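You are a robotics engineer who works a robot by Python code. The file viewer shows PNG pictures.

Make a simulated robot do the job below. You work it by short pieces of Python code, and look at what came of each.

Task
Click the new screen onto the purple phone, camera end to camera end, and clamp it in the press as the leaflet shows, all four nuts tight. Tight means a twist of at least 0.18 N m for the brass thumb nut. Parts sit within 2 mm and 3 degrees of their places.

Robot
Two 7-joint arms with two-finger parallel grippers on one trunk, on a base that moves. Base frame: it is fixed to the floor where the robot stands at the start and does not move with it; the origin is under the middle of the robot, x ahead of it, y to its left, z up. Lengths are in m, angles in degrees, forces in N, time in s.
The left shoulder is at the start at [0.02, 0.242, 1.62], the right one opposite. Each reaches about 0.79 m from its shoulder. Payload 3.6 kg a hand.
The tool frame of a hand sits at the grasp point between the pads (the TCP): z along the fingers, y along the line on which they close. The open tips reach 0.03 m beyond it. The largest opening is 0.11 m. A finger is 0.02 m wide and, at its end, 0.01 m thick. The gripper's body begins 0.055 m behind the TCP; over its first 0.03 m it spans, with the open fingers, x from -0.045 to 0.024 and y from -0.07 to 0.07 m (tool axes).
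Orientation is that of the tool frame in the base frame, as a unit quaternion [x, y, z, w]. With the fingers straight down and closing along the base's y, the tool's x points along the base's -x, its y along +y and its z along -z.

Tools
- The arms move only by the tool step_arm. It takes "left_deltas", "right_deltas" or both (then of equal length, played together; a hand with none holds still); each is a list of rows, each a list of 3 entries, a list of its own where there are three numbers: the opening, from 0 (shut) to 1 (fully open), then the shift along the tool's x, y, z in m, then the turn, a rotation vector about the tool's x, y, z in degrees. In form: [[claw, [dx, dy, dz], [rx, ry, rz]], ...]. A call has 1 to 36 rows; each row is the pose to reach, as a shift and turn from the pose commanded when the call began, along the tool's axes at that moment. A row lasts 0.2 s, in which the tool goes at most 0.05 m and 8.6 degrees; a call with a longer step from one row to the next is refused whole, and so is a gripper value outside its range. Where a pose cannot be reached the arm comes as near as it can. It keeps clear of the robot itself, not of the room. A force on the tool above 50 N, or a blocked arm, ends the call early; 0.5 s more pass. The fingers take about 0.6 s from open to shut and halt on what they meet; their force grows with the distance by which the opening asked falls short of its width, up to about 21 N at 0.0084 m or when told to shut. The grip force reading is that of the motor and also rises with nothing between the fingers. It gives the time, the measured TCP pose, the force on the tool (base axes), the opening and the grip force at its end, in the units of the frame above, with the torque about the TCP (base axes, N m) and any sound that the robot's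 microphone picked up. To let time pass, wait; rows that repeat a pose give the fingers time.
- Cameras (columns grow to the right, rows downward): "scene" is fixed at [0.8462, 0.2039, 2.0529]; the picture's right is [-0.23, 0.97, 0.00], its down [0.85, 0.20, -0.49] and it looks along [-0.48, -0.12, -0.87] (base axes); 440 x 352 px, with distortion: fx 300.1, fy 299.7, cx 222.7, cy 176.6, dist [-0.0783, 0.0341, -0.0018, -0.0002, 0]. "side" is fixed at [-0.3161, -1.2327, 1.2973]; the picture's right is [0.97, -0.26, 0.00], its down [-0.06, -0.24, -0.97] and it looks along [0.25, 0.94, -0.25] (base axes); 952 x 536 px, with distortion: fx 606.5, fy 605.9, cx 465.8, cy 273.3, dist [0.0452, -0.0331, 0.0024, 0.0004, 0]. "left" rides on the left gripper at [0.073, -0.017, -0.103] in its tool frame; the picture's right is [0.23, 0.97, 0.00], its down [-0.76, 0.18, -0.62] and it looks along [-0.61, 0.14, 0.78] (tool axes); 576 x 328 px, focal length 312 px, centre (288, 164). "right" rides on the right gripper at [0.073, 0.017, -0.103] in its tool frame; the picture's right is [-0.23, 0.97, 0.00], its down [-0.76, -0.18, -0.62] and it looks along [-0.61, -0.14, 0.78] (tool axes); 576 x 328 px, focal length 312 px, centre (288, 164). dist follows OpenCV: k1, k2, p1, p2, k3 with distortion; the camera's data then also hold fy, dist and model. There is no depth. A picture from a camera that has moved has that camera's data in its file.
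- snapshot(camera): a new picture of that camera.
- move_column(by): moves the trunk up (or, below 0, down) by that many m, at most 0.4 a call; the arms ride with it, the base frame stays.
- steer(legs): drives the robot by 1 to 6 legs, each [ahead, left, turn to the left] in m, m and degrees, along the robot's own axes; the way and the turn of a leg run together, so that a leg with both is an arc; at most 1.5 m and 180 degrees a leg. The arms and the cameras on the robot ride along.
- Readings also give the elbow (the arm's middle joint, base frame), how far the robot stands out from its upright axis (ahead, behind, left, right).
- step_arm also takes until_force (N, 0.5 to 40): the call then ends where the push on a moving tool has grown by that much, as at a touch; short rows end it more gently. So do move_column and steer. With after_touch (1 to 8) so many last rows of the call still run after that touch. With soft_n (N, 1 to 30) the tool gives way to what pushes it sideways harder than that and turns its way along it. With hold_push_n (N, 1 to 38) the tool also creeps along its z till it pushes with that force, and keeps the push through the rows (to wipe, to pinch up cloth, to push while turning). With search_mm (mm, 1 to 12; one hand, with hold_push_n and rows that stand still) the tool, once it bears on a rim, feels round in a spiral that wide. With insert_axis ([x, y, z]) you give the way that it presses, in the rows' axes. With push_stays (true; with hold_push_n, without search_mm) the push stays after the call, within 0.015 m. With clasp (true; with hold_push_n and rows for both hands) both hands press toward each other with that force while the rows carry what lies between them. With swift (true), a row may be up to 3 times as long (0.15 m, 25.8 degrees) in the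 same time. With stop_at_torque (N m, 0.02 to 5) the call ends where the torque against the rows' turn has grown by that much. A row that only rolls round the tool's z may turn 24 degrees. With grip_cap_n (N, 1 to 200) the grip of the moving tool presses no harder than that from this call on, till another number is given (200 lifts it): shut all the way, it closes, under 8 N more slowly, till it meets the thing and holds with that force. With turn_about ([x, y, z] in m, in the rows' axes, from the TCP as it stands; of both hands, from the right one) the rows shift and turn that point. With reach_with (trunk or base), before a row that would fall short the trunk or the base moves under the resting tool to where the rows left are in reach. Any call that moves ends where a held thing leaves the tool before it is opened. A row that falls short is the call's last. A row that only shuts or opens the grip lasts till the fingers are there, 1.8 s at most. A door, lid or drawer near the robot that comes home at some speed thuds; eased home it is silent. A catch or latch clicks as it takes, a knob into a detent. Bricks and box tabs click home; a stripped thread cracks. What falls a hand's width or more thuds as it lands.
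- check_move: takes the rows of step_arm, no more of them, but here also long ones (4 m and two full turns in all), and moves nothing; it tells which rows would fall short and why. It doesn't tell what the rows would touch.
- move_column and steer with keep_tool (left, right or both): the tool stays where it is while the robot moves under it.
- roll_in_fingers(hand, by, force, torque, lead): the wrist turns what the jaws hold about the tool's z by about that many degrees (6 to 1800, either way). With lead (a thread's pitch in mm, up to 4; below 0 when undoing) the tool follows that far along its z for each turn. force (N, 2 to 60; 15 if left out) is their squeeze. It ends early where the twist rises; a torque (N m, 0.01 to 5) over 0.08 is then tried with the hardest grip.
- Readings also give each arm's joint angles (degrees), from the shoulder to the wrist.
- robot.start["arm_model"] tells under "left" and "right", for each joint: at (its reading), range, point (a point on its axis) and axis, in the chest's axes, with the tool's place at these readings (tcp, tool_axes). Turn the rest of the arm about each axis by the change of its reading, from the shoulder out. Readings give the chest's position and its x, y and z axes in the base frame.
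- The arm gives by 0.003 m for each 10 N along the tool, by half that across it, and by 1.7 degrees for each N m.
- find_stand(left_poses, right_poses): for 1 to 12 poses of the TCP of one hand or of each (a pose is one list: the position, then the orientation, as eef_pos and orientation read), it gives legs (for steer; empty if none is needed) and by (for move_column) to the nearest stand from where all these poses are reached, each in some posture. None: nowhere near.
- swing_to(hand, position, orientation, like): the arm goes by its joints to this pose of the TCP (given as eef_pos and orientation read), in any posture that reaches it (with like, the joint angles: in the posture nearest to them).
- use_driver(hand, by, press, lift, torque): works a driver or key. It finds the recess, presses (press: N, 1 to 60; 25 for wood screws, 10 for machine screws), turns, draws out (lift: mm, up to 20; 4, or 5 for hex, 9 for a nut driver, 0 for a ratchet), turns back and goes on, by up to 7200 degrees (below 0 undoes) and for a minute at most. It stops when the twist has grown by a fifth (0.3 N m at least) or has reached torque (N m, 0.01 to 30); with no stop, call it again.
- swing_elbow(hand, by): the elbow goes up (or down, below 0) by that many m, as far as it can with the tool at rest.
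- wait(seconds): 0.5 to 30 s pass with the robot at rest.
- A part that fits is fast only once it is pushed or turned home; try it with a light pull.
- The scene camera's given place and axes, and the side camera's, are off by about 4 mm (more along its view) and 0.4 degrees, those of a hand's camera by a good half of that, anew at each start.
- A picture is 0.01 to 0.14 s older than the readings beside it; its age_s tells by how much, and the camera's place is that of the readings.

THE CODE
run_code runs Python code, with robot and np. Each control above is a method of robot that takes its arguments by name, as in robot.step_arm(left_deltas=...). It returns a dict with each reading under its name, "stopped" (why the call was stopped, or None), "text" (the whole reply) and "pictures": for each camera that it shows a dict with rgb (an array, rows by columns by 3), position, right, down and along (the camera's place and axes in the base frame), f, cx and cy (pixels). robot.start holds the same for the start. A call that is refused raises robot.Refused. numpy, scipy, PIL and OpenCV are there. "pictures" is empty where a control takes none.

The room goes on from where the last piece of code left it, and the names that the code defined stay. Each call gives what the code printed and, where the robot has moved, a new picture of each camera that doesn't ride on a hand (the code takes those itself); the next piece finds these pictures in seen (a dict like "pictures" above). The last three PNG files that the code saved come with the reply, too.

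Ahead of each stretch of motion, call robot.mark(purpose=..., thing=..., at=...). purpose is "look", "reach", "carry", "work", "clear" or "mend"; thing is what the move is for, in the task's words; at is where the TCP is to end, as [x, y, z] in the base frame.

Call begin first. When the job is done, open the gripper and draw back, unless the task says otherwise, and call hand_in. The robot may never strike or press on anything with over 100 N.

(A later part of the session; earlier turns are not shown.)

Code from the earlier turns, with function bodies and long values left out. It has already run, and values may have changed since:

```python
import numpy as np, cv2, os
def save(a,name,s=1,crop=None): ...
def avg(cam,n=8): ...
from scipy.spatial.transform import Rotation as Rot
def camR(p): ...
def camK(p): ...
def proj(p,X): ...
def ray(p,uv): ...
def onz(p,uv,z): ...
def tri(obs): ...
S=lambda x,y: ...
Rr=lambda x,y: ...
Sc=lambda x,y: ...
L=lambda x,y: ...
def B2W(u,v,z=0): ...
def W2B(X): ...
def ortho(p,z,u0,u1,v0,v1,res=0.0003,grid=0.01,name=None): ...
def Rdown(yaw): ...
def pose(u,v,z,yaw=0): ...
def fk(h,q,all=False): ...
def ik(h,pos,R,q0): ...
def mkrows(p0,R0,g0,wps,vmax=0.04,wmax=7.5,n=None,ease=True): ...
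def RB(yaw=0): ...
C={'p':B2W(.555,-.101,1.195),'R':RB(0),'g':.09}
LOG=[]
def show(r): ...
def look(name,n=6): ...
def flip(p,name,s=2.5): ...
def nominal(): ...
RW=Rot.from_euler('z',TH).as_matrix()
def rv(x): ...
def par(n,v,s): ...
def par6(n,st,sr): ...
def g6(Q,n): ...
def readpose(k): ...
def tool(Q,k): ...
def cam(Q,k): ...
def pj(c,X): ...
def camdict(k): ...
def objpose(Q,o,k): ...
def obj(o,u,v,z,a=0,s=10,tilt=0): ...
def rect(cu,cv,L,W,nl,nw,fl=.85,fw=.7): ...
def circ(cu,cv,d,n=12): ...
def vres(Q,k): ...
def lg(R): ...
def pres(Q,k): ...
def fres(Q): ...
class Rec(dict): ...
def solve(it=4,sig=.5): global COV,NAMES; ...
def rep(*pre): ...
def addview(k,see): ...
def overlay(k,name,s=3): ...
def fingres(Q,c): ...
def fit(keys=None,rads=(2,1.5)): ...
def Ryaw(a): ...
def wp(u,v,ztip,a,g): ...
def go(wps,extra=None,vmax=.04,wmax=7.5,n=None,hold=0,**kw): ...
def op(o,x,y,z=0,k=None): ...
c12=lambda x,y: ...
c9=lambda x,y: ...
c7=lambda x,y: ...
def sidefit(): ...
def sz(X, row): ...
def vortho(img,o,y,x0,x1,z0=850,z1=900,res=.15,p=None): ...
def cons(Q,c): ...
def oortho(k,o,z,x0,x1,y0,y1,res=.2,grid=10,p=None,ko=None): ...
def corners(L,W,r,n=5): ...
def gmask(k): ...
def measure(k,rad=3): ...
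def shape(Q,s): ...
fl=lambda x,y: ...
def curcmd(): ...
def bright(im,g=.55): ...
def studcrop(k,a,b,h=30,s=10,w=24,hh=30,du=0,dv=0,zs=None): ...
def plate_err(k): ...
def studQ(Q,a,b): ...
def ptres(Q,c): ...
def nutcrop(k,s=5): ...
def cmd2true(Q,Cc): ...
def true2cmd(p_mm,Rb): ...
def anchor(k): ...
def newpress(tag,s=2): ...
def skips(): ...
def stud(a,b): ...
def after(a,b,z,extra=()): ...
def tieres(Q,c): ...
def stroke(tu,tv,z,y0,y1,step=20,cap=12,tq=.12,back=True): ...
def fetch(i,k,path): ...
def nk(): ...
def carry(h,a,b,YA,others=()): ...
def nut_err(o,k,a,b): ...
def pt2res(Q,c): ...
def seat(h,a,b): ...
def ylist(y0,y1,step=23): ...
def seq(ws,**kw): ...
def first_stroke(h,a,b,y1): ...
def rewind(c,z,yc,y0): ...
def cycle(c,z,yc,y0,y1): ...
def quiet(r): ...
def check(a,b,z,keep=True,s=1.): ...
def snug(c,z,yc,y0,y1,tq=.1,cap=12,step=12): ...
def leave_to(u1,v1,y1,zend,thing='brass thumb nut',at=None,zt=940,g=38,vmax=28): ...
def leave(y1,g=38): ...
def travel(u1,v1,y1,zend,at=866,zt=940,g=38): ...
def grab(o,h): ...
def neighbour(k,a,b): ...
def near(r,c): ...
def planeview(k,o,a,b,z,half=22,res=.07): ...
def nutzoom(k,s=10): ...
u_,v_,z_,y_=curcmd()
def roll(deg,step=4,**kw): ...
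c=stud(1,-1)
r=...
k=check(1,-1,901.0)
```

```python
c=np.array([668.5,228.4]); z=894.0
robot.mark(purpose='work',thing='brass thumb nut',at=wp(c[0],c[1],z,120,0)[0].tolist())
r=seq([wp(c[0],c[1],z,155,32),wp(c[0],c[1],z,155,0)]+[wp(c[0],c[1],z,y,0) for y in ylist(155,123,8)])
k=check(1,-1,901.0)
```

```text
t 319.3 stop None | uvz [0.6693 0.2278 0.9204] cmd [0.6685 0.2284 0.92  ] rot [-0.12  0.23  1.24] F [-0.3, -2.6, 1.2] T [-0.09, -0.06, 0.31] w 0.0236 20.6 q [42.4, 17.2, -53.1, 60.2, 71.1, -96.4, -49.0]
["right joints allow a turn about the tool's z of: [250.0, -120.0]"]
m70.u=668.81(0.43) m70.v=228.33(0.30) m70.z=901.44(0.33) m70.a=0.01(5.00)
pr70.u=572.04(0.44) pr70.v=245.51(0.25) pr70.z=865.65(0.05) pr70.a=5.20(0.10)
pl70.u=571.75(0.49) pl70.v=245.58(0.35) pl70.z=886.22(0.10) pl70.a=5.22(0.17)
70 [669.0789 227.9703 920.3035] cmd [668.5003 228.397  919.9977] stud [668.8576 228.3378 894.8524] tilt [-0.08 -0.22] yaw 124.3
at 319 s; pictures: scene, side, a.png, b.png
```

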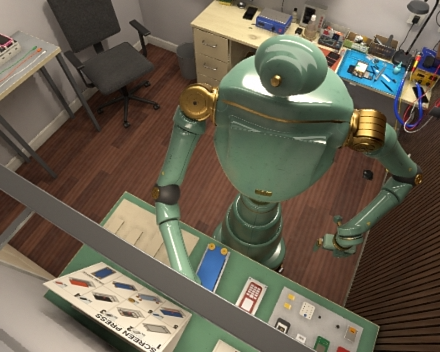

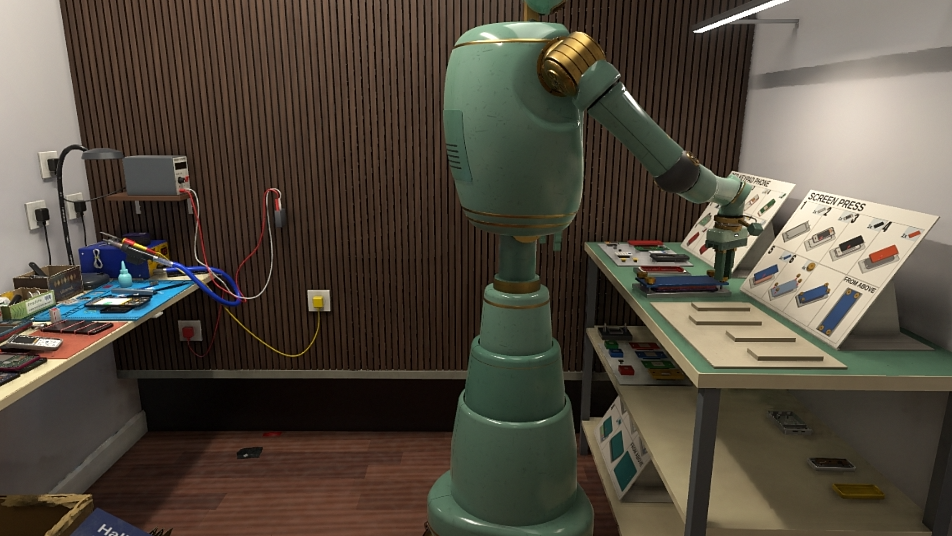

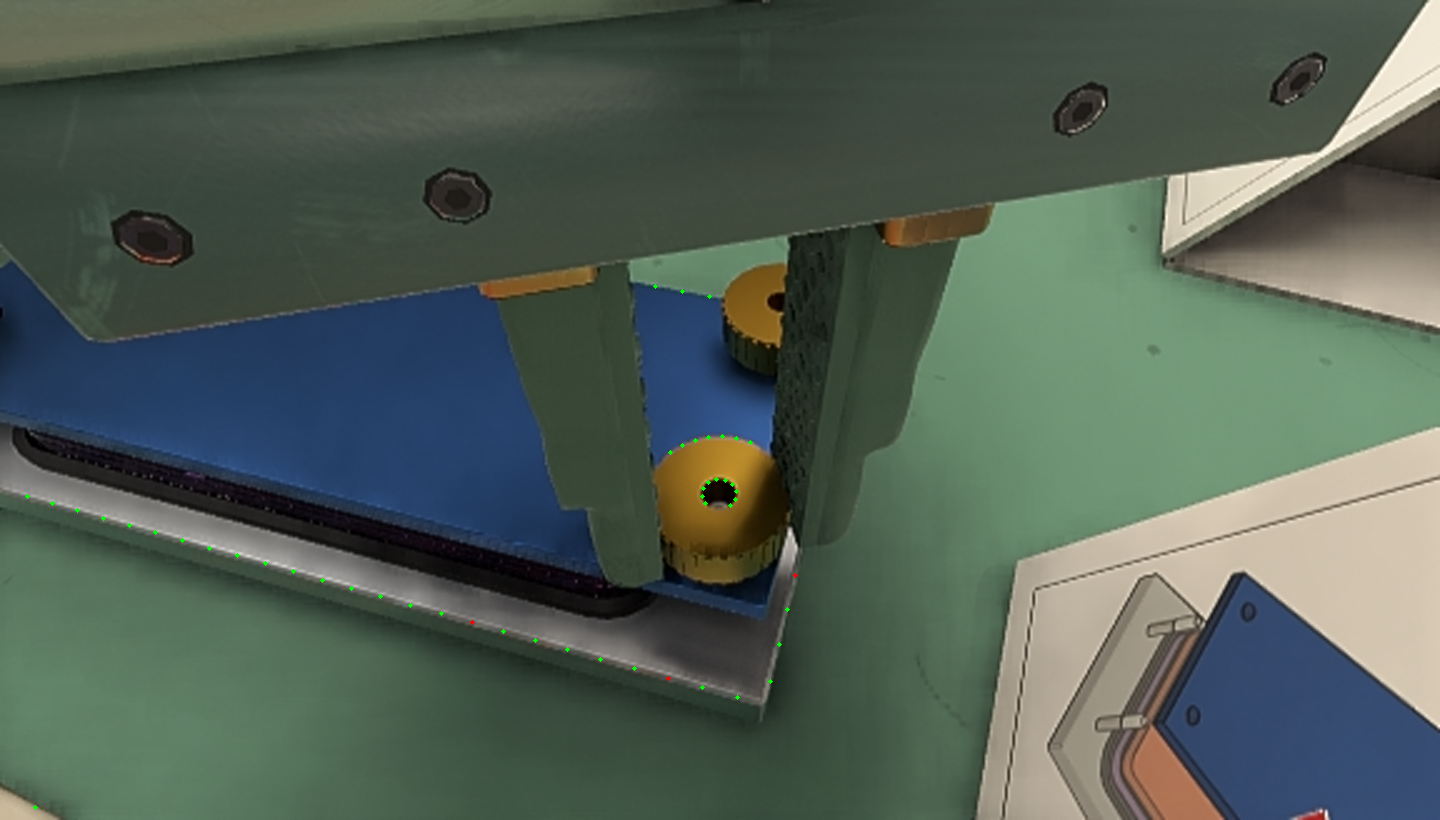

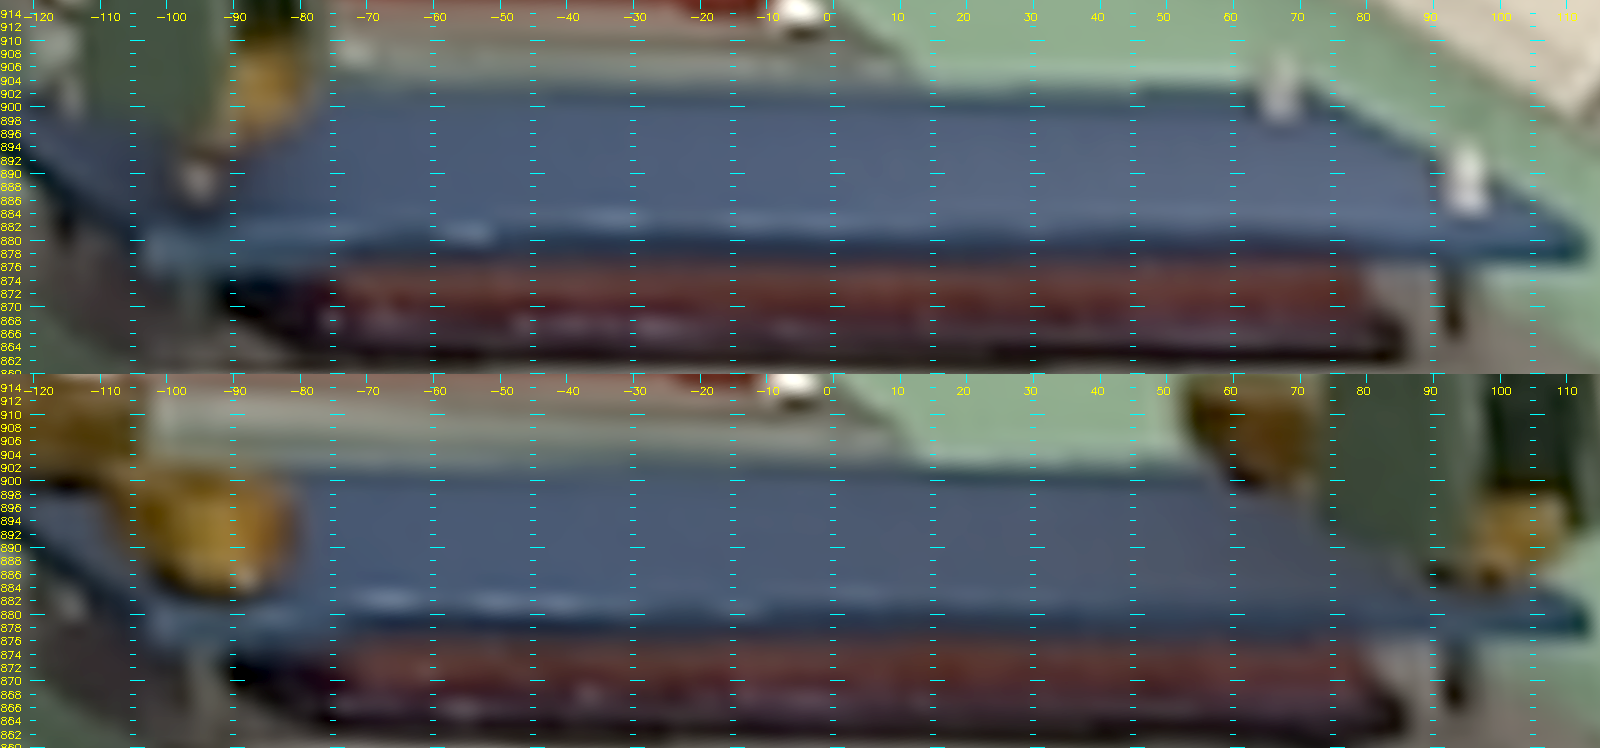

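```python
r=leave(120)
c=stud(1,1); print(c)
if r['stopped'] is None:
    r=travel(c[0],c[1],120,894.3,at=894.3,zt=925)
k=check(1,1,901.0)
for Cc,r_ in LOG:
    if 90<r_['t']<150:
        p=W2B(r_['right_eef_pos'])*1000; R=RW.T@Rot.from_quat(r_['right_orientation']).as_matrix()
        if p[2]<930 and p[2]>915: print(r_['t'],p.round(1),round(np.degrees(np.arctan2(-R[1,0],-R[0,0])),1),r_['right_grip_width'],r_['right_grip_force'],r_['right_torque'][2],r_['right_joint angles'])
```

```text
t 320.8 stop None | uvz [0.6683 0.2305 0.944 ] cmd [0.6685 0.2284 0.944 ] rot [-0.25  0.04  0.32] F [0.4, 0.4, 0.2] T [-0.04, -0.01, 0.02] w 0.0388 0.1 q [42.7, 18.8, -52.2, 65.8, 73.9, -102.0, -42.4]
["right joints allow a turn about the tool's z of: [240.0, -130.0]"]
[664.1656 279.8794 894.8524]
t 322.8 stop None | uvz [0.666  0.2822 0.9212] cmd [0.6642 0.2799 0.9203] rot [-0.2   0.3   0.62] F [-0.5, 0.5, -0.3] T [0.01, -0.01, -0.01] w 0.0388 0.0 q [45.4, 9.1, -54.5, 52.5, 68.7, -95.3, -43.8]
["right joints allow a turn about the tool's z of: [240.0, -130.0]"]
m71.u=664.58(0.44) m71.v=280.46(0.50) m71.z=901.76(0.50) m71.a=0.00(5.00)
pr71.u=572.66(0.44) pr71.v=245.72(0.48) pr71.z=865.65(0.05) pr71.a=5.43(0.17)
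pl71.u=572.30(0.49) pl71.v=245.95(0.48) pl71.z=886.26(0.10) pl71.a=5.47(0.14)
71 [665.5405 281.3693 921.1934] cmd [664.1631 279.8805 920.3004] stud [664.6376 280.4669 894.8519] tilt [-0.24 -0.28] yaw 120.5
113.8 [479.5 212.1 920.8] -40.6 0.0376 0.2 0.01 [3.5, 16.3, -32.7, 105.9, 57.7, -122.2, 132.8]
116.1 [480.1 214.1 920.7] 139.9 0.0376 0.1 -0.01 [27.9, 34.5, -68.5, 105.8, 68.7, -102.1, -30.1]
122.2 [481.2 212.6 921. ] -40.3 0.0376 0.1 0.0 [8.5, 22.7, -41.3, 106.0, 61.2, -117.8, 138.2]
125.4 [482.2 211.3 920.9] 150.2 0.0246 12.0 0.01 [32.5, 36.4, -74.0, 106.0, 70.1, -98.1, -39.4]
128.2 [480.7 211.9 920.9] -30.3 0.0236 12.4 0.01 [10.8, 24.7, -44.3, 105.6, 63.3, -115.9, 129.7]
129.1 [480.7 211.9 920.9] -30.2 0.0236 12.4 0.03 [10.7, 24.8, -44.3, 105.7, 63.3, -116.0, 129.8]
142.1 [664.  280.4 925.3] 179.9 0.0246 21.5 0.01 [47.4, 11.0, -60.3, 54.0, 73.0, -93.6, -101.5]
145.1 [666.  280.3 924.1] -60.4 0.024 20.6 -0.07 [36.6, -0.9, -25.4, 53.3, 46.4, -104.4, 128.3]
at 323 s; pictures: scene, side, a.png, b.png
```

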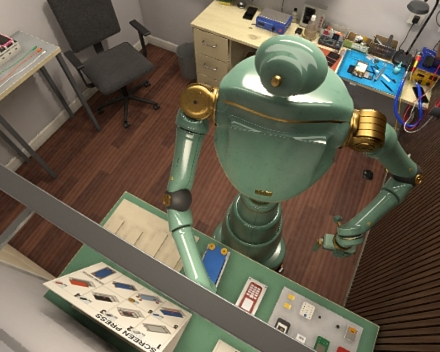

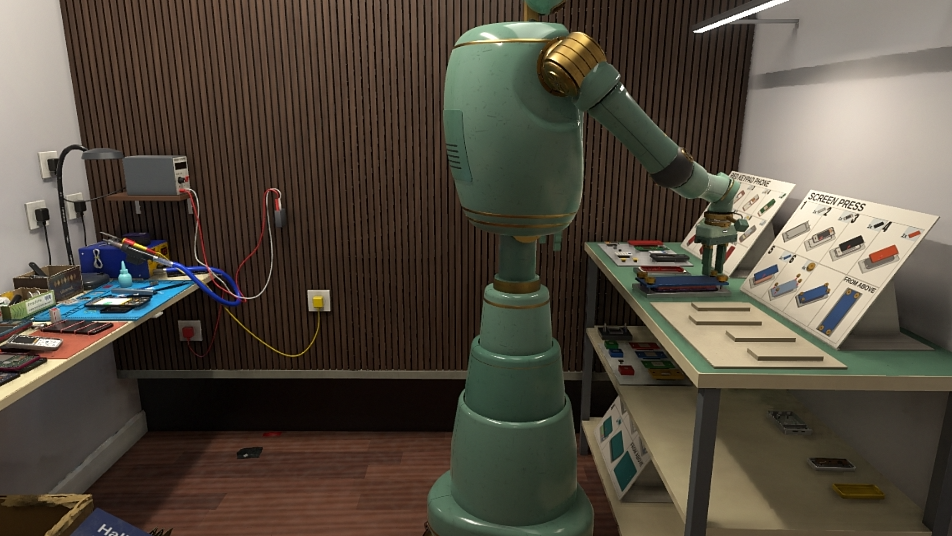

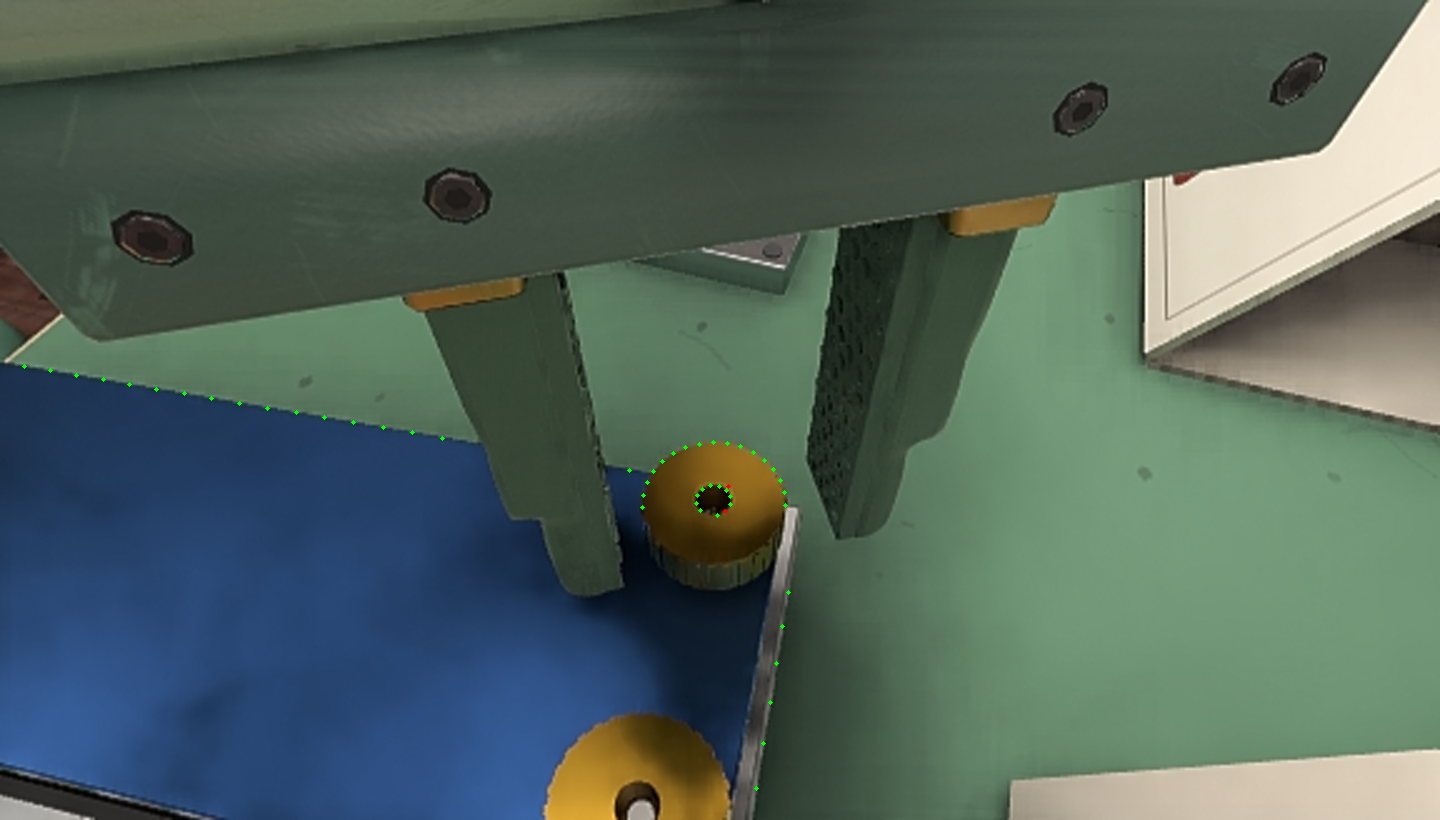

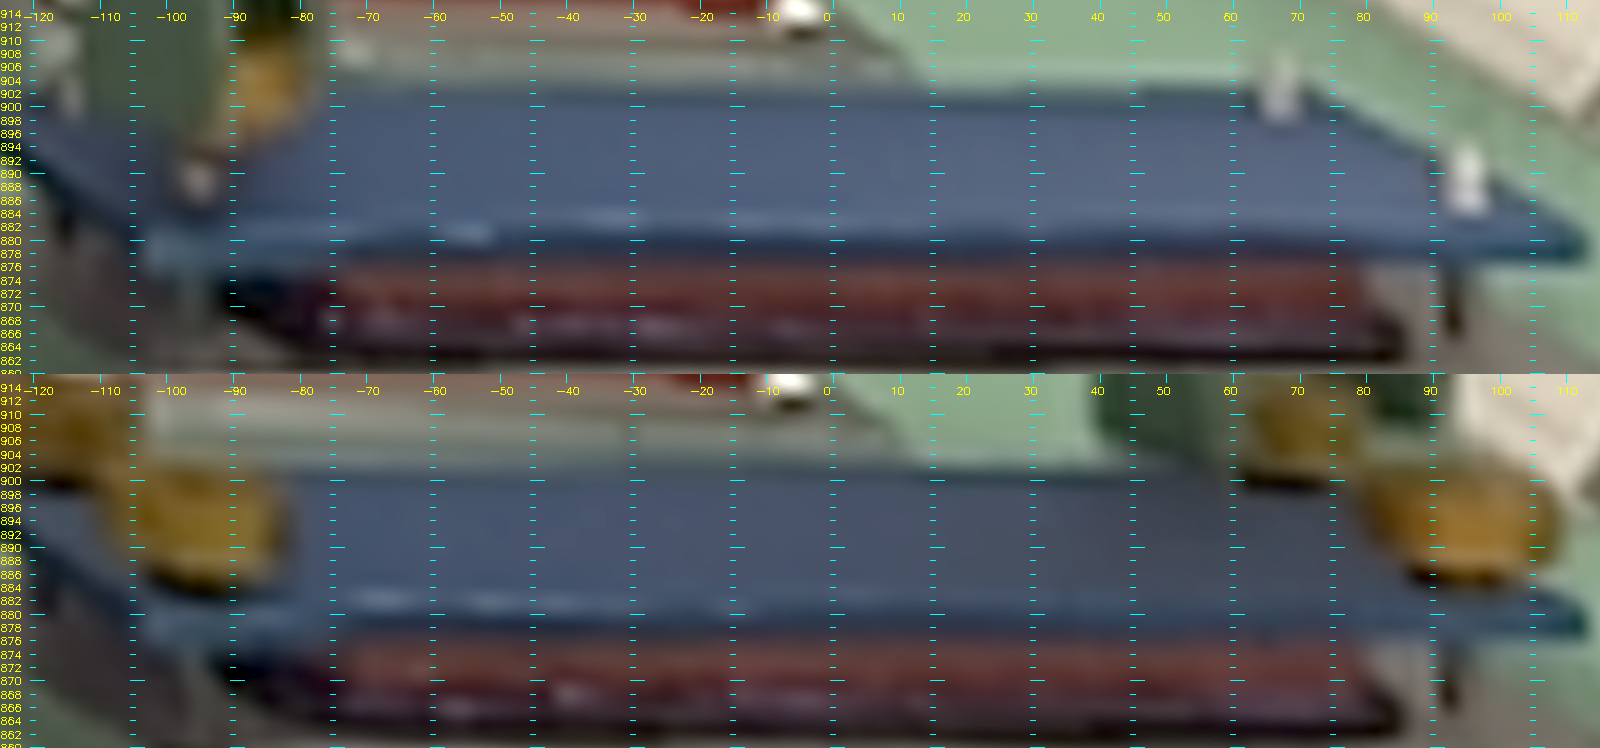

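```python
c=np.array([664.3,280.0]); z=894.0
robot.mark(purpose='work',thing='brass thumb nut',at=wp(c[0],c[1],z,90,0)[0].tolist())
r=seq([wp(c[0],c[1],z,120,32),wp(c[0],c[1],z,120,0)]+[wp(c[0],c[1],z,y,0) for y in ylist(120,90,7.5)])
k=check(1,1,901.0)
```

```text
t 325.3 stop None | uvz [0.6643 0.2808 0.9198] cmd [0.6643 0.28   0.92  ] rot [-0.21  0.27  0.23] F [-1.1, -3.1, -2.6] T [0.04, -0.06, 0.01] w 0.023 20.7 q [43.8, 8.2, -50.7, 52.8, 66.0, -96.7, -14.3]
["right joints allow a turn about the tool's z of: [210.0, -160.0]"]
m72.u=664.38(0.43) m72.v=280.45(0.53) m72.z=901.25(0.51) m72.a=0.01(5.00)
pr72.u=572.47(0.45) pr72.v=245.53(0.50) pr72.z=865.63(0.05) pr72.a=5.53(0.18)
pl72.u=572.11(0.44) pl72.v=245.66(0.48) pl72.z=886.24(0.10) pl72.a=5.56(0.16)
72 [664.4268 280.8137 920.137 ] cmd [664.3027 279.9989 919.9977] stud [664.3842 280.445  894.8347] tilt [-0.16 -0.24] yaw 90.2
at 325 s; pictures: scene, side, a.png, b.png
```

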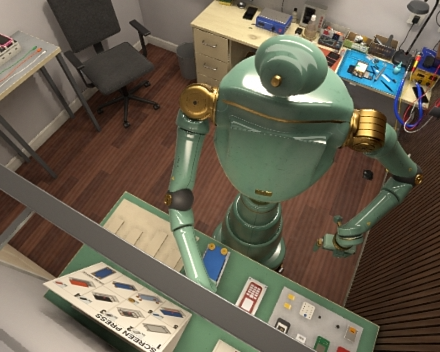

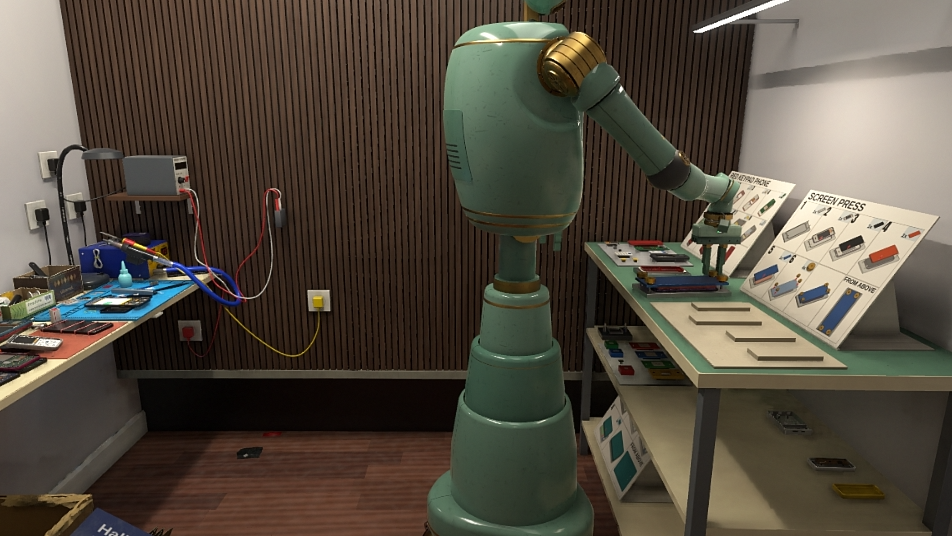

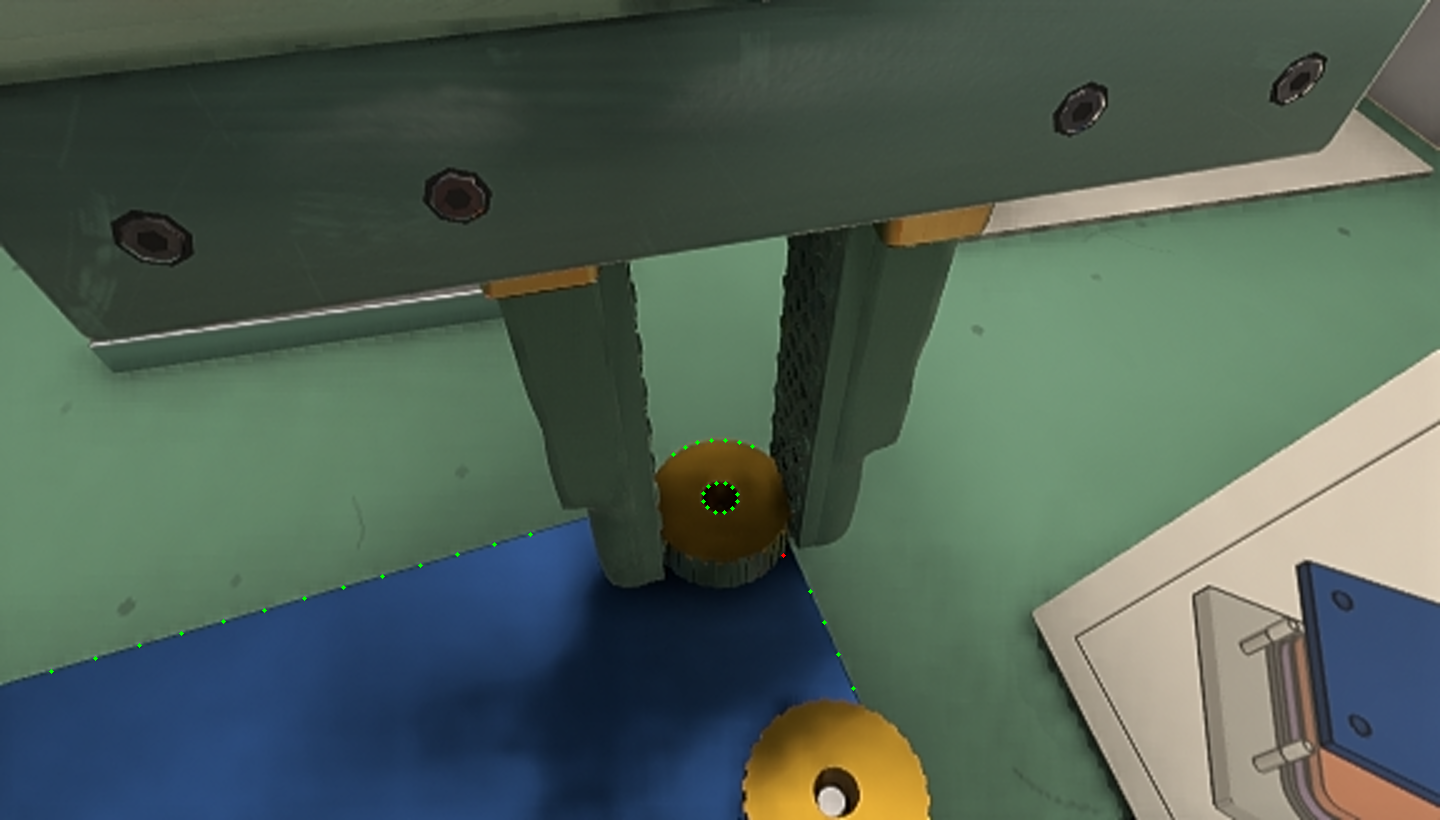

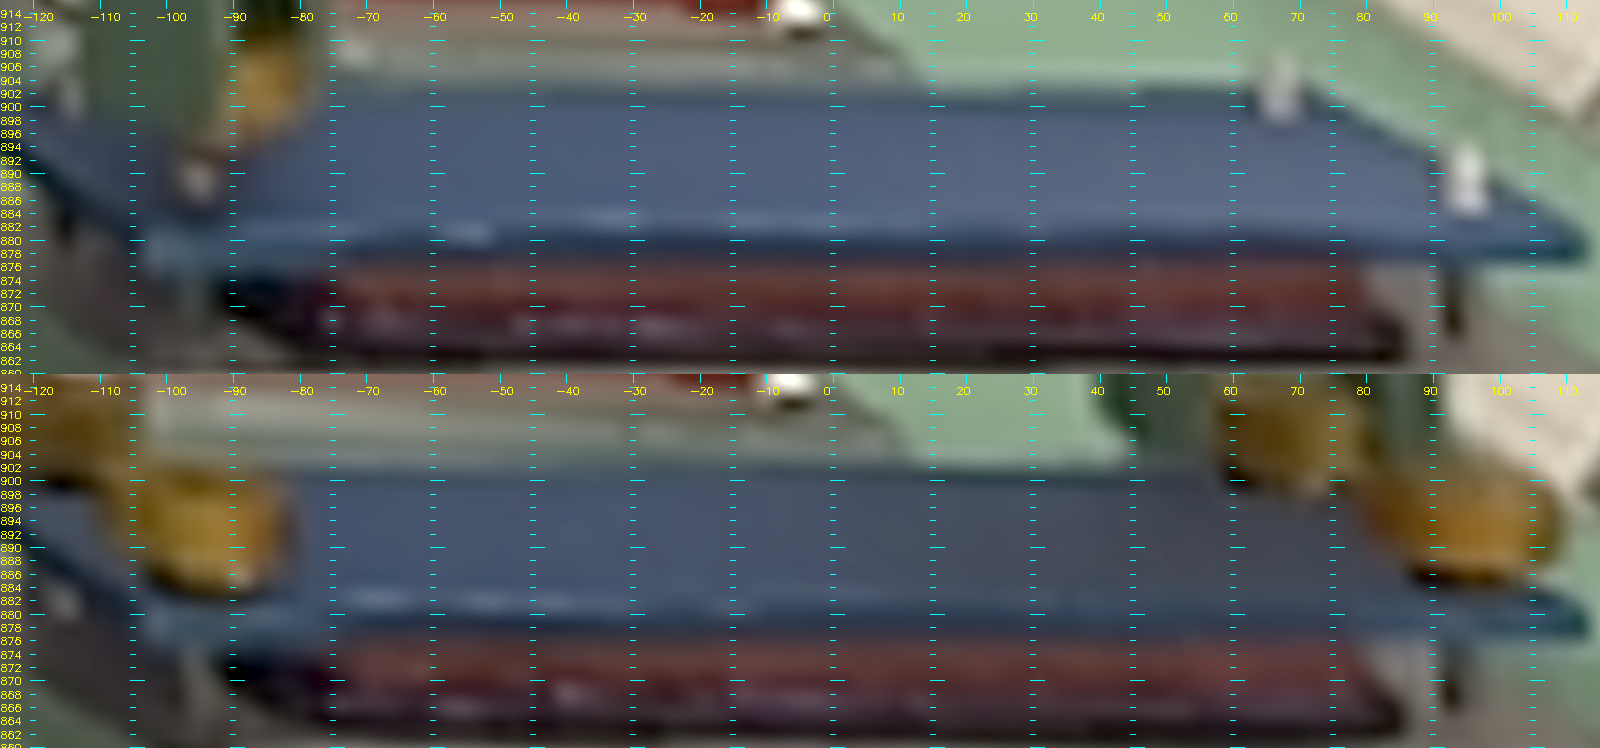

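```python
r=seq([wp(c[0],c[1],z,y,0) for y in ylist(90,-30,8)],stop_at_torque=.12)
k=check(1,1,901.0)
if r['stopped']: anchor(k)
```

```text
t 326.6 stop stopped in row 4 (right hand): the torque grew by the amount asked; the commanded pose is now the measured one | uvz [0.6644 0.2808 0.9197] cmd [0.6643 0.28   0.92  ] rot [ 0.1   0.24 96.92] F [1.4, 0.1, -0.4] T [0.04, 0.01, -0.02] w 0.023 21.6 q [42.6, 7.3, -47.4, 52.9, 63.7, -98.0, 8.2]
["right joints allow a turn about the tool's z of: [180.0, -180.0]", 'heard: pop', 'stopped in row 4 (right hand): the torque grew by the amount asked; the commanded pose is now the measured one']
m73.u=664.22(0.45) m73.v=280.14(0.48) m73.z=901.54(0.31) m73.a=0.06(5.00)
pr73.u=572.21(0.46) pr73.v=245.47(0.47) pr73.z=865.63(0.05) pr73.a=5.38(0.14)
pl73.u=571.89(0.46) pl73.v=245.65(0.47) pl73.z=886.26(0.10) pl73.a=5.44(0.16)
73 [664.651  280.9218 919.6185] cmd [664.3019 279.9984 919.9982] stud [664.2123 280.1333 894.8322] tilt [-0.14 -0.18] yaw 66.9
at 327 s; pictures: scene, side, a.png, b.png
```

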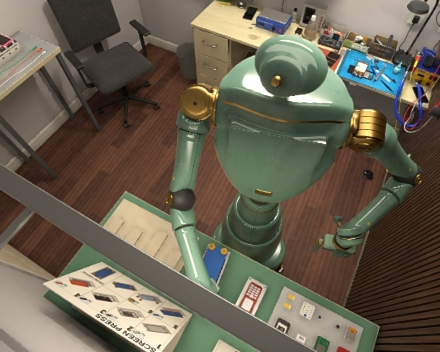

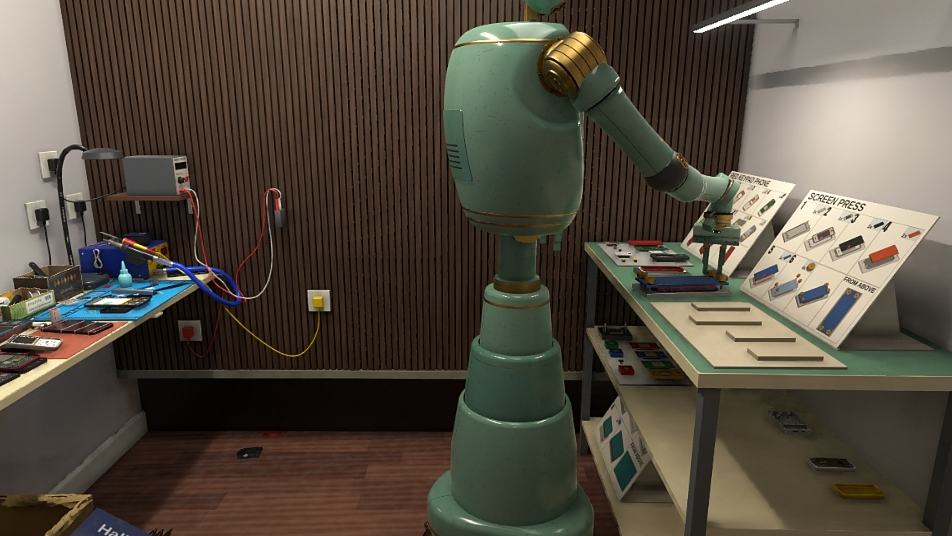

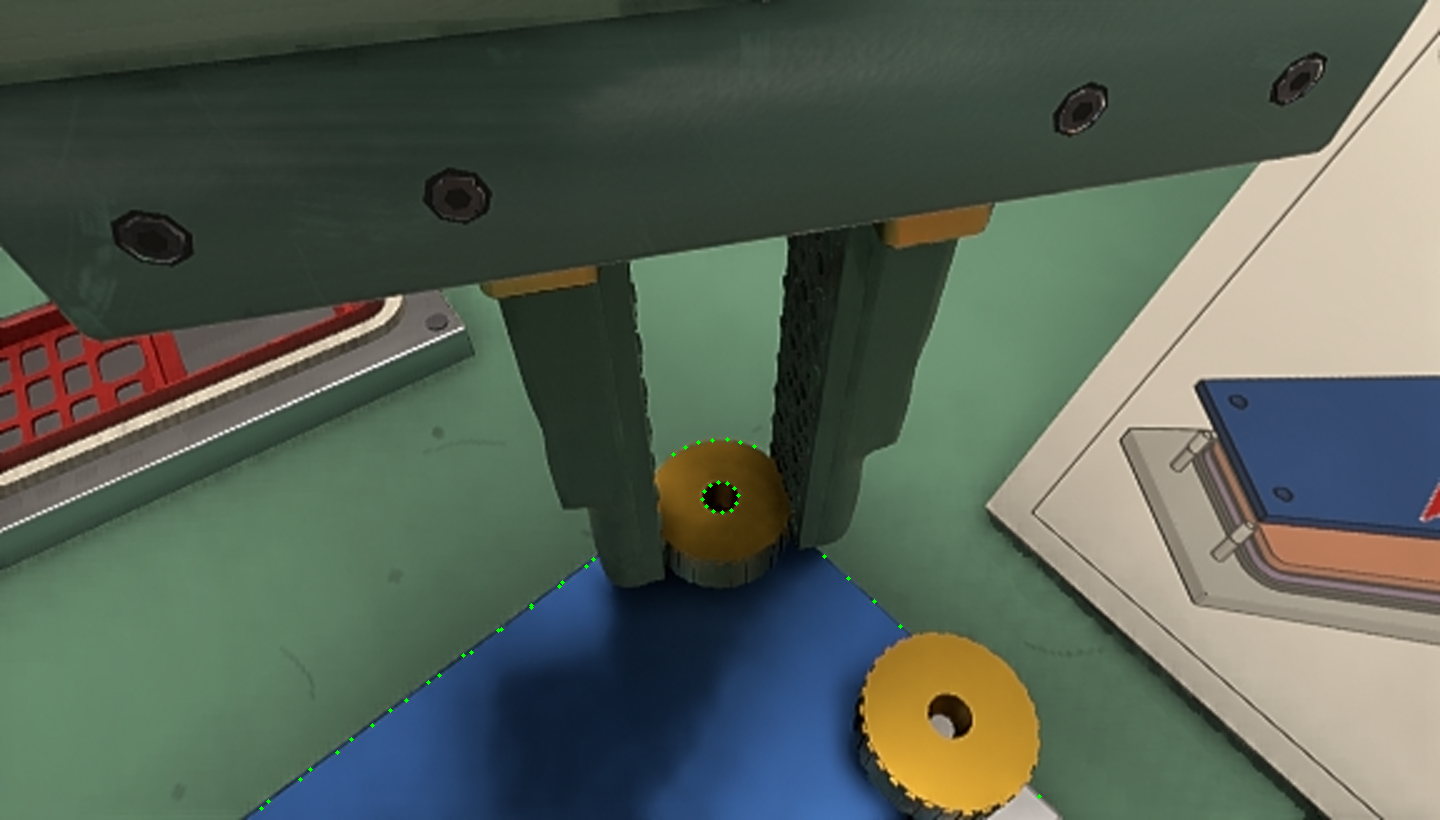

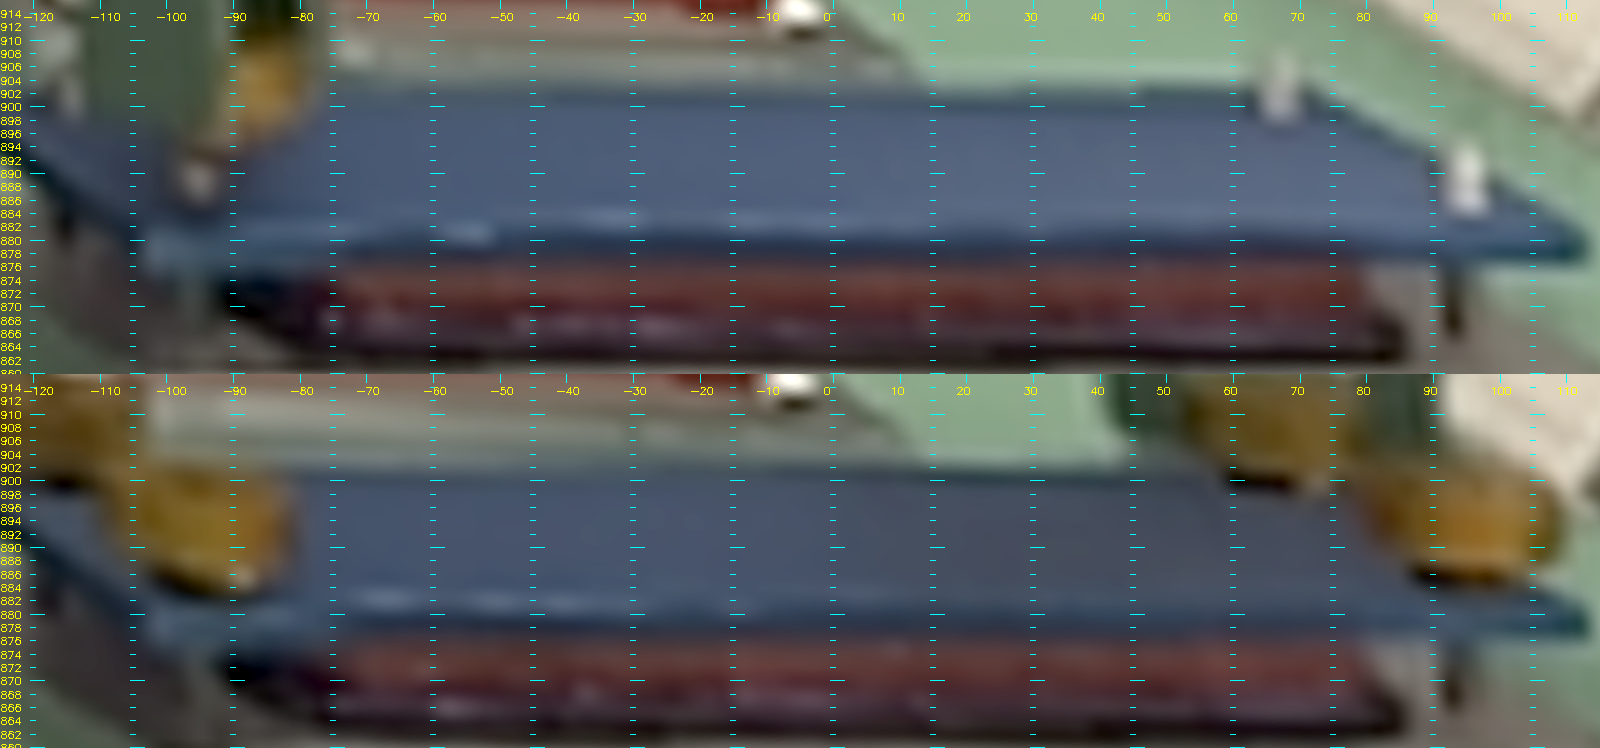

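```python
for i,(Cc,r_) in enumerate(LOG):
    hs=[l for l in r_['text'].split('\n') if 'heard' in l]
    p=W2B(r_['right_eef_pos'])*1000; R=RW.T@Rot.from_quat(r_['right_orientation']).as_matrix()
    if r_['t']<146 or hs: print(i,r_['t'],p.round(1),round(np.degrees(np.arctan2(-R[1,0],-R[0,0])),1),r_['right_grip_width'],r_['right_grip_force'],r_['right_force'],r_['right_torque'],hs,r_['stopped'],{x:r_[x] for x in r_ if x in('fingers rolled','strokes')})
print(r['text'])
```

```text
0 5.9 [ 554.  -100.4 1195.6] 0.3 0.0911 0.0 [-0.6, 0.1, 0.4] [0.02, 0.0, 0.05] [] None {}
1 9.1 [554.6 -99.6 975.9] 0.3 0.0911 0.3 [0.1, -0.7, -0.3] [-0.02, -0.02, 0.01] [] None {}
2 10.8 [ 611.3 -103.2  899.3] -0.7 0.0839 0.0 [-0.5, -0.3, -0.4] [0.01, 0.03, -0.02] [] None {}
3 11.9 [ 611.4 -103.   897.9] -0.4 0.0745 21.3 [-1.0, 0.8, 3.2] [0.07, 0.03, 0.03] [] None {}
4 14.7 [549.3 140.5 949.6] 4.4 0.0746 20.6 [-0.1, 0.8, -1.2] [0.03, 0.02, -0.02] [] None {}
5 16.7 [573.6 247.6 902.2] 4.3 0.0746 20.7 [0.4, 0.0, -0.6] [0.02, 0.01, -0.04] [] None {}
6 17.8 [571.7 247.9 896.8] 4.4 0.0746 20.5 [0.1, -0.4, 8.0] [-0.06, 0.07, -0.03] [] None {}
7 18.5 [572.8 248.3 894.1] 4.4 0.0835 8.2 [-0.9, -0.2, 1.9] [0.05, 0.09, 0.01] [] None {}
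8 20.2 [572.7 232.1 948. ] 4.4 0.0899 0.0 [-0.2, 0.8, 0.8] [-0.01, -0.02, -0.03] [] None {}
9 25.4 [ 606.5 -189.2  925.6] 179.9 0.0808 0.0 [0.6, 0.2, 0.5] [0.0, -0.01, -0.03] [] None {}
10 26.3 [ 607.7 -186.2  896. ] 180.0 0.0808 0.1 [-0.3, -0.2, -0.6] [-0.02, 0.0, -0.01] [] None {}
11 27.3 [ 607.5 -187.9  897.1] 179.9 0.0711 7.8 [-0.4, 0.0, 1.0] [-0.05, 0.01, 0.0] [] None {}
12 28.2 [ 609.1 -187.5  910.6] 180.0 0.0711 8.0 [0.4, 0.5, -0.7] [-0.01, -0.01, 0.0] [] None {}
13 34.0 [572.9 247.1 906.7] 4.6 0.0711 8.1 [0.3, -0.1, 0.1] [-0.01, 0.0, 0.01] [] None {}
14 35.1 [573.5 248.3 902.5] 4.6 0.0711 7.7 [-0.1, 0.7, 0.9] [0.03, 0.02, 0.03] [] None {}
15 35.6 [571.9 248.4 902.1] 4.0 0.0711 7.5 [0.3, -1.4, 1.3] [0.0, -0.03, -0.04] [] None {}
16 37.3 [573.1 246.5 913.2] 3.9 0.0706 0.1 [-0.9, 0.6, 0.0] [-0.01, 0.02, 0.01] [] None {}
17 39.2 [574.2 247.8 902.1] 4.0 0.0301 0.1 [-1.7, -1.1, 12.4] [0.02, 0.08, 0.01] ['heard: snap'] None {}
18 40.2 [578.4 229.2 925.4] 3.6 0.0796 0.0 [-0.5, -0.7, 0.5] [0.01, 0.0, -0.02] [] None {}
19 42.3 [616.1  92.1 895.7] 1.0 0.0796 0.0 [1.1, 0.7, 0.2] [0.0, 0.05, 0.0] [] None {}
20 43.3 [618.3  92.3 896.6] 0.6 0.0714 10.2 [-0.5, -0.4, 1.3] [-0.01, 0.02, 0.03] [] None {}
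21 45.6 [576.  247.3 907.8] 4.2 0.0714 10.6 [-0.2, -0.5, -0.5] [-0.02, 0.03, 0.0] [] None {}
22 46.5 [573.5 246.5 904. ] 4.2 0.0714 10.4 [-0.1, -1.3, 2.4] [-0.03, 0.0, -0.04] [] None {}
23 48.8 [574.1 230.7 934.5] 4.2 0.0856 0.1 [0.1, -0.4, 0.0] [-0.04, -0.02, -0.01] [] None {}
24 50.0 [575.4 133.9 934.3] 2.6 0.0856 0.1 [0.5, -0.2, 0.2] [0.02, -0.01, 0.01] [] None {}
25 52.9 [606.6  -4.8 894.9] -0.3 0.0777 21.5 [0.1, 0.4, 1.0] [-0.06, -0.12, 0.04] [] None {}
26 53.8 [606.6  -5.8 913.7] -0.3 0.0777 21.1 [-1.2, -0.1, -2.8] [-0.03, -0.04, -0.01] [] None {}
27 56.3 [598.5 250.1 925.6] 4.4 0.0777 21.0 [-0.8, 0.1, -2.6] [0.01, -0.04, 0.0] [] None {}
28 57.4 [600.6 248.9 919.6] 4.8 0.0777 20.9 [-0.8, -0.2, -1.3] [-0.01, -0.02, 0.0] [] None {}
29 58.7 [600.  250.2 908.8] 5.0 0.0777 20.4 [1.3, -1.7, 3.1] [0.09, -0.04, -0.03] [] None {}
30 60.4 [590.1 239.2 940.4] 7.7 0.0854 0.0 [0.2, -0.7, -0.8] [-0.03, 0.02, 0.01] [] None {}
31 63.0 [501.  106.5 913. ] 89.8 0.0409 0.1 [-0.1, 0.1, -0.5] [-0.01, 0.05, 0.03] [] None {}
32 64.4 [501.9 104.7 891.3] 89.8 0.0244 20.8 [0.6, -0.4, 0.0] [0.0, 0.03, 0.01] [] None {}
33 65.9 [482.5 181.8 940.8] 89.8 0.0244 20.9 [0.6, 0.2, 0.2] [0.04, 0.0, 0.0] [] None {}
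34 67.8 [481.1 214.7 930.8] 139.9 0.0244 20.7 [0.0, -0.4, -0.6] [0.0, -0.02, -0.01] [] None {}
35 68.9 [479.3 215.4 926.9] 139.8 0.0244 21.1 [0.8, 0.8, 2.5] [0.06, -0.07, 0.02] [] None {}
36 69.8 [478.8 214.8 924.8] 139.8 0.0243 21.1 [1.4, 2.4, -1.2] [0.06, -0.01, 0.02] [] None {}
37 70.5 [479.2 215.5 921.8] 139.8 0.0242 21.0 [-0.2, 1.5, -1.6] [0.03, 0.0, -0.01] [] None {}
38 71.2 [479.2 215.5 921.8] 139.8 0.0242 21.0 [-1.6, -0.1, 4.6] [0.02, 0.0, 0.0] [] None {}
39 87.2 [480.4 213.  923.5] 139.9 0.0386 0.1 [-0.7, 0.3, -0.4] [-0.03, -0.01, 0.0] [] None {'fingers rolled': 360.0, 'strokes': 4}
40 87.8 [479.5 215.  920.3] 139.8 0.0337 0.0 [0.8, -0.6, 0.3] [-0.03, 0.01, 0.01] [] None {}
41 113.8 [479.5 212.1 920.8] -40.6 0.0376 0.2 [0.6, 0.3, 0.5] [0.01, -0.04, 0.01] [] None {'fingers rolled': 720.0, 'strokes': 5}
42 116.1 [480.1 214.1 920.7] 139.9 0.0376 0.1 [0.0, 0.2, -1.1] [0.03, -0.01, -0.01] [] None {}
43 122.2 [481.2 212.6 921. ] -40.3 0.0376 0.1 [-0.6, -0.5, -0.9] [-0.01, 0.0, 0.0] [] None {'fingers rolled': 180.0, 'strokes': 2}
44 125.4 [482.2 211.3 920.9] 150.2 0.0246 12.0 [2.3, 0.9, 0.7] [0.0, 0.02, 0.01] [] None {}
45 128.2 [480.7 211.9 920.9] -30.3 0.0236 12.4 [-2.4, 1.7, 1.5] [0.0, 0.01, 0.01] ['heard: pop'] None {}
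46 129.1 [480.7 211.9 920.9] -30.2 0.0236 12.4 [-0.7, 3.1, 0.2] [0.03, 0.01, 0.03] ['heard: snap'] None {}
47 130.5 [482.1 210.8 938.8] -21.1 0.0386 0.0 [0.4, -0.3, -0.6] [0.02, 0.02, -0.01] [] None {}
48 133.9 [485.6 -73.1 912.3] 90.4 0.0386 0.1 [-0.2, -0.3, -0.7] [0.03, 0.0, -0.04] [] None {}
49 134.9 [511.8 -79.2 909.1] 89.8 0.0386 0.1 [-0.2, 0.1, 0.8] [-0.02, -0.04, -0.01] [] None {}
50 136.3 [509.6 -77.9 892.8] 89.8 0.0247 21.2 [0.3, 0.3, -0.7] [-0.04, 0.0, -0.03] [] None {}
51 140.4 [665.4 280.7 933.8] 179.9 0.0247 21.1 [-0.1, -0.6, -1.0] [-0.03, -0.03, 0.02] [] None {}
52 142.1 [664.  280.4 925.3] 179.9 0.0246 21.5 [-3.2, -1.7, 5.4] [-0.02, 0.07, 0.01] [] None {}
53 145.1 [666.  280.3 924.1] -60.4 0.024 20.6 [-1.7, -0.3, 3.3] [-0.02, 0.01, -0.07] [] None {}
99 326.6 [664.4 280.8 919.7] 66.9 0.023 21.6 [1.4, 0.1, -0.4] [0.04, 0.01, -0.02] ['heard: pop'] stopped in row 4 (right hand): the torque grew by the amount asked; the commanded pose is now the measured one {}
t: 326.6
left_eef_pos: [0.4351, 0.5479, 0.9193]
left_orientation: [-0.001, 1.0, 0.0, -0.001]
left_force: [-0.4, 0.0, 0.3]
left_torque: [0.0, 0.03, -0.02]
left_grip_width: 0.1097
left_grip_force: 0.0
left_joint angles: [-14.4, 49.9, -26.1, 119.0, 61.8, -94.1, 67.4]
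left_elbow: [0.2101, 0.71, 1.1926]
right_eef_pos: [0.713, 0.1092, 0.9197]
right_orientation: [-0.444, 0.896, 0.0, -0.002]
right_force: [1.4, 0.1, -0.4]
right_torque: [0.04, 0.01, -0.02]
right_grip_width: 0.023
right_grip_force: 21.6
right_joint angles: [42.6, 7.3, -47.4, 52.9, 63.7, -98.0, 8.2]
right_elbow: [0.4635, -0.0201, 1.1766]
right joints allow a turn about the tool's z of: [180.0, -180.0]
trunk travel left (down, up): [-0.513, 0.25]
robot x, y, heading: [0.2114, 0.2365, 0.3]
stands out: [0.558, 0.316, 0.551, 0.338]
chest position: [0.2236, 0.238, 1.3997]
chest axes: [[0.9997, 0.0033, -0.0244], [-0.0033, 1.0, 0.0], [0.0244, 0.0001, 0.9997]]
heard: pop
stopped in row 4 (right hand): the torque grew by the amount asked; the commanded pose is now the measured one
at 327 s; pictures: none, as the robot has not moved
```

```python
r=roll(16)
k=check(1,1,901.0)
```

```text
t 327.7 stop None | uvz [0.6645 0.2807 0.9197] cmd [0.6647 0.2809 0.9196] rot [0.07 0.04 0.26] F [-0.6, -0.6, 0.8] T [-0.01, -0.03, 0.05] w 0.023 20.7 q [41.9, 6.5, -45.0, 52.7, 62.0, -98.7, 23.0]
["right joints allow a turn about the tool's z of: [170.0, -200.0]", 'heard: snap']
m74.u=664.09(0.45) m74.v=280.50(0.45) m74.z=901.32(0.38) m74.a=0.02(5.00)
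pr74.u=572.05(0.46) pr74.v=245.91(0.46) pr74.z=865.65(0.05) pr74.a=5.33(0.17)
pl74.u=571.69(0.45) pl74.v=245.95(0.46) pl74.z=886.24(0.10) pl74.a=5.35(0.19)
74 [664.6151 281.0446 919.571 ] cmd [664.648  280.9229 919.6161] stud [664.0862 280.4966 894.8465] tilt [-0.21 -0.17] yaw 51.2
at 328 s; pictures: scene, side, a.png, b.png
```

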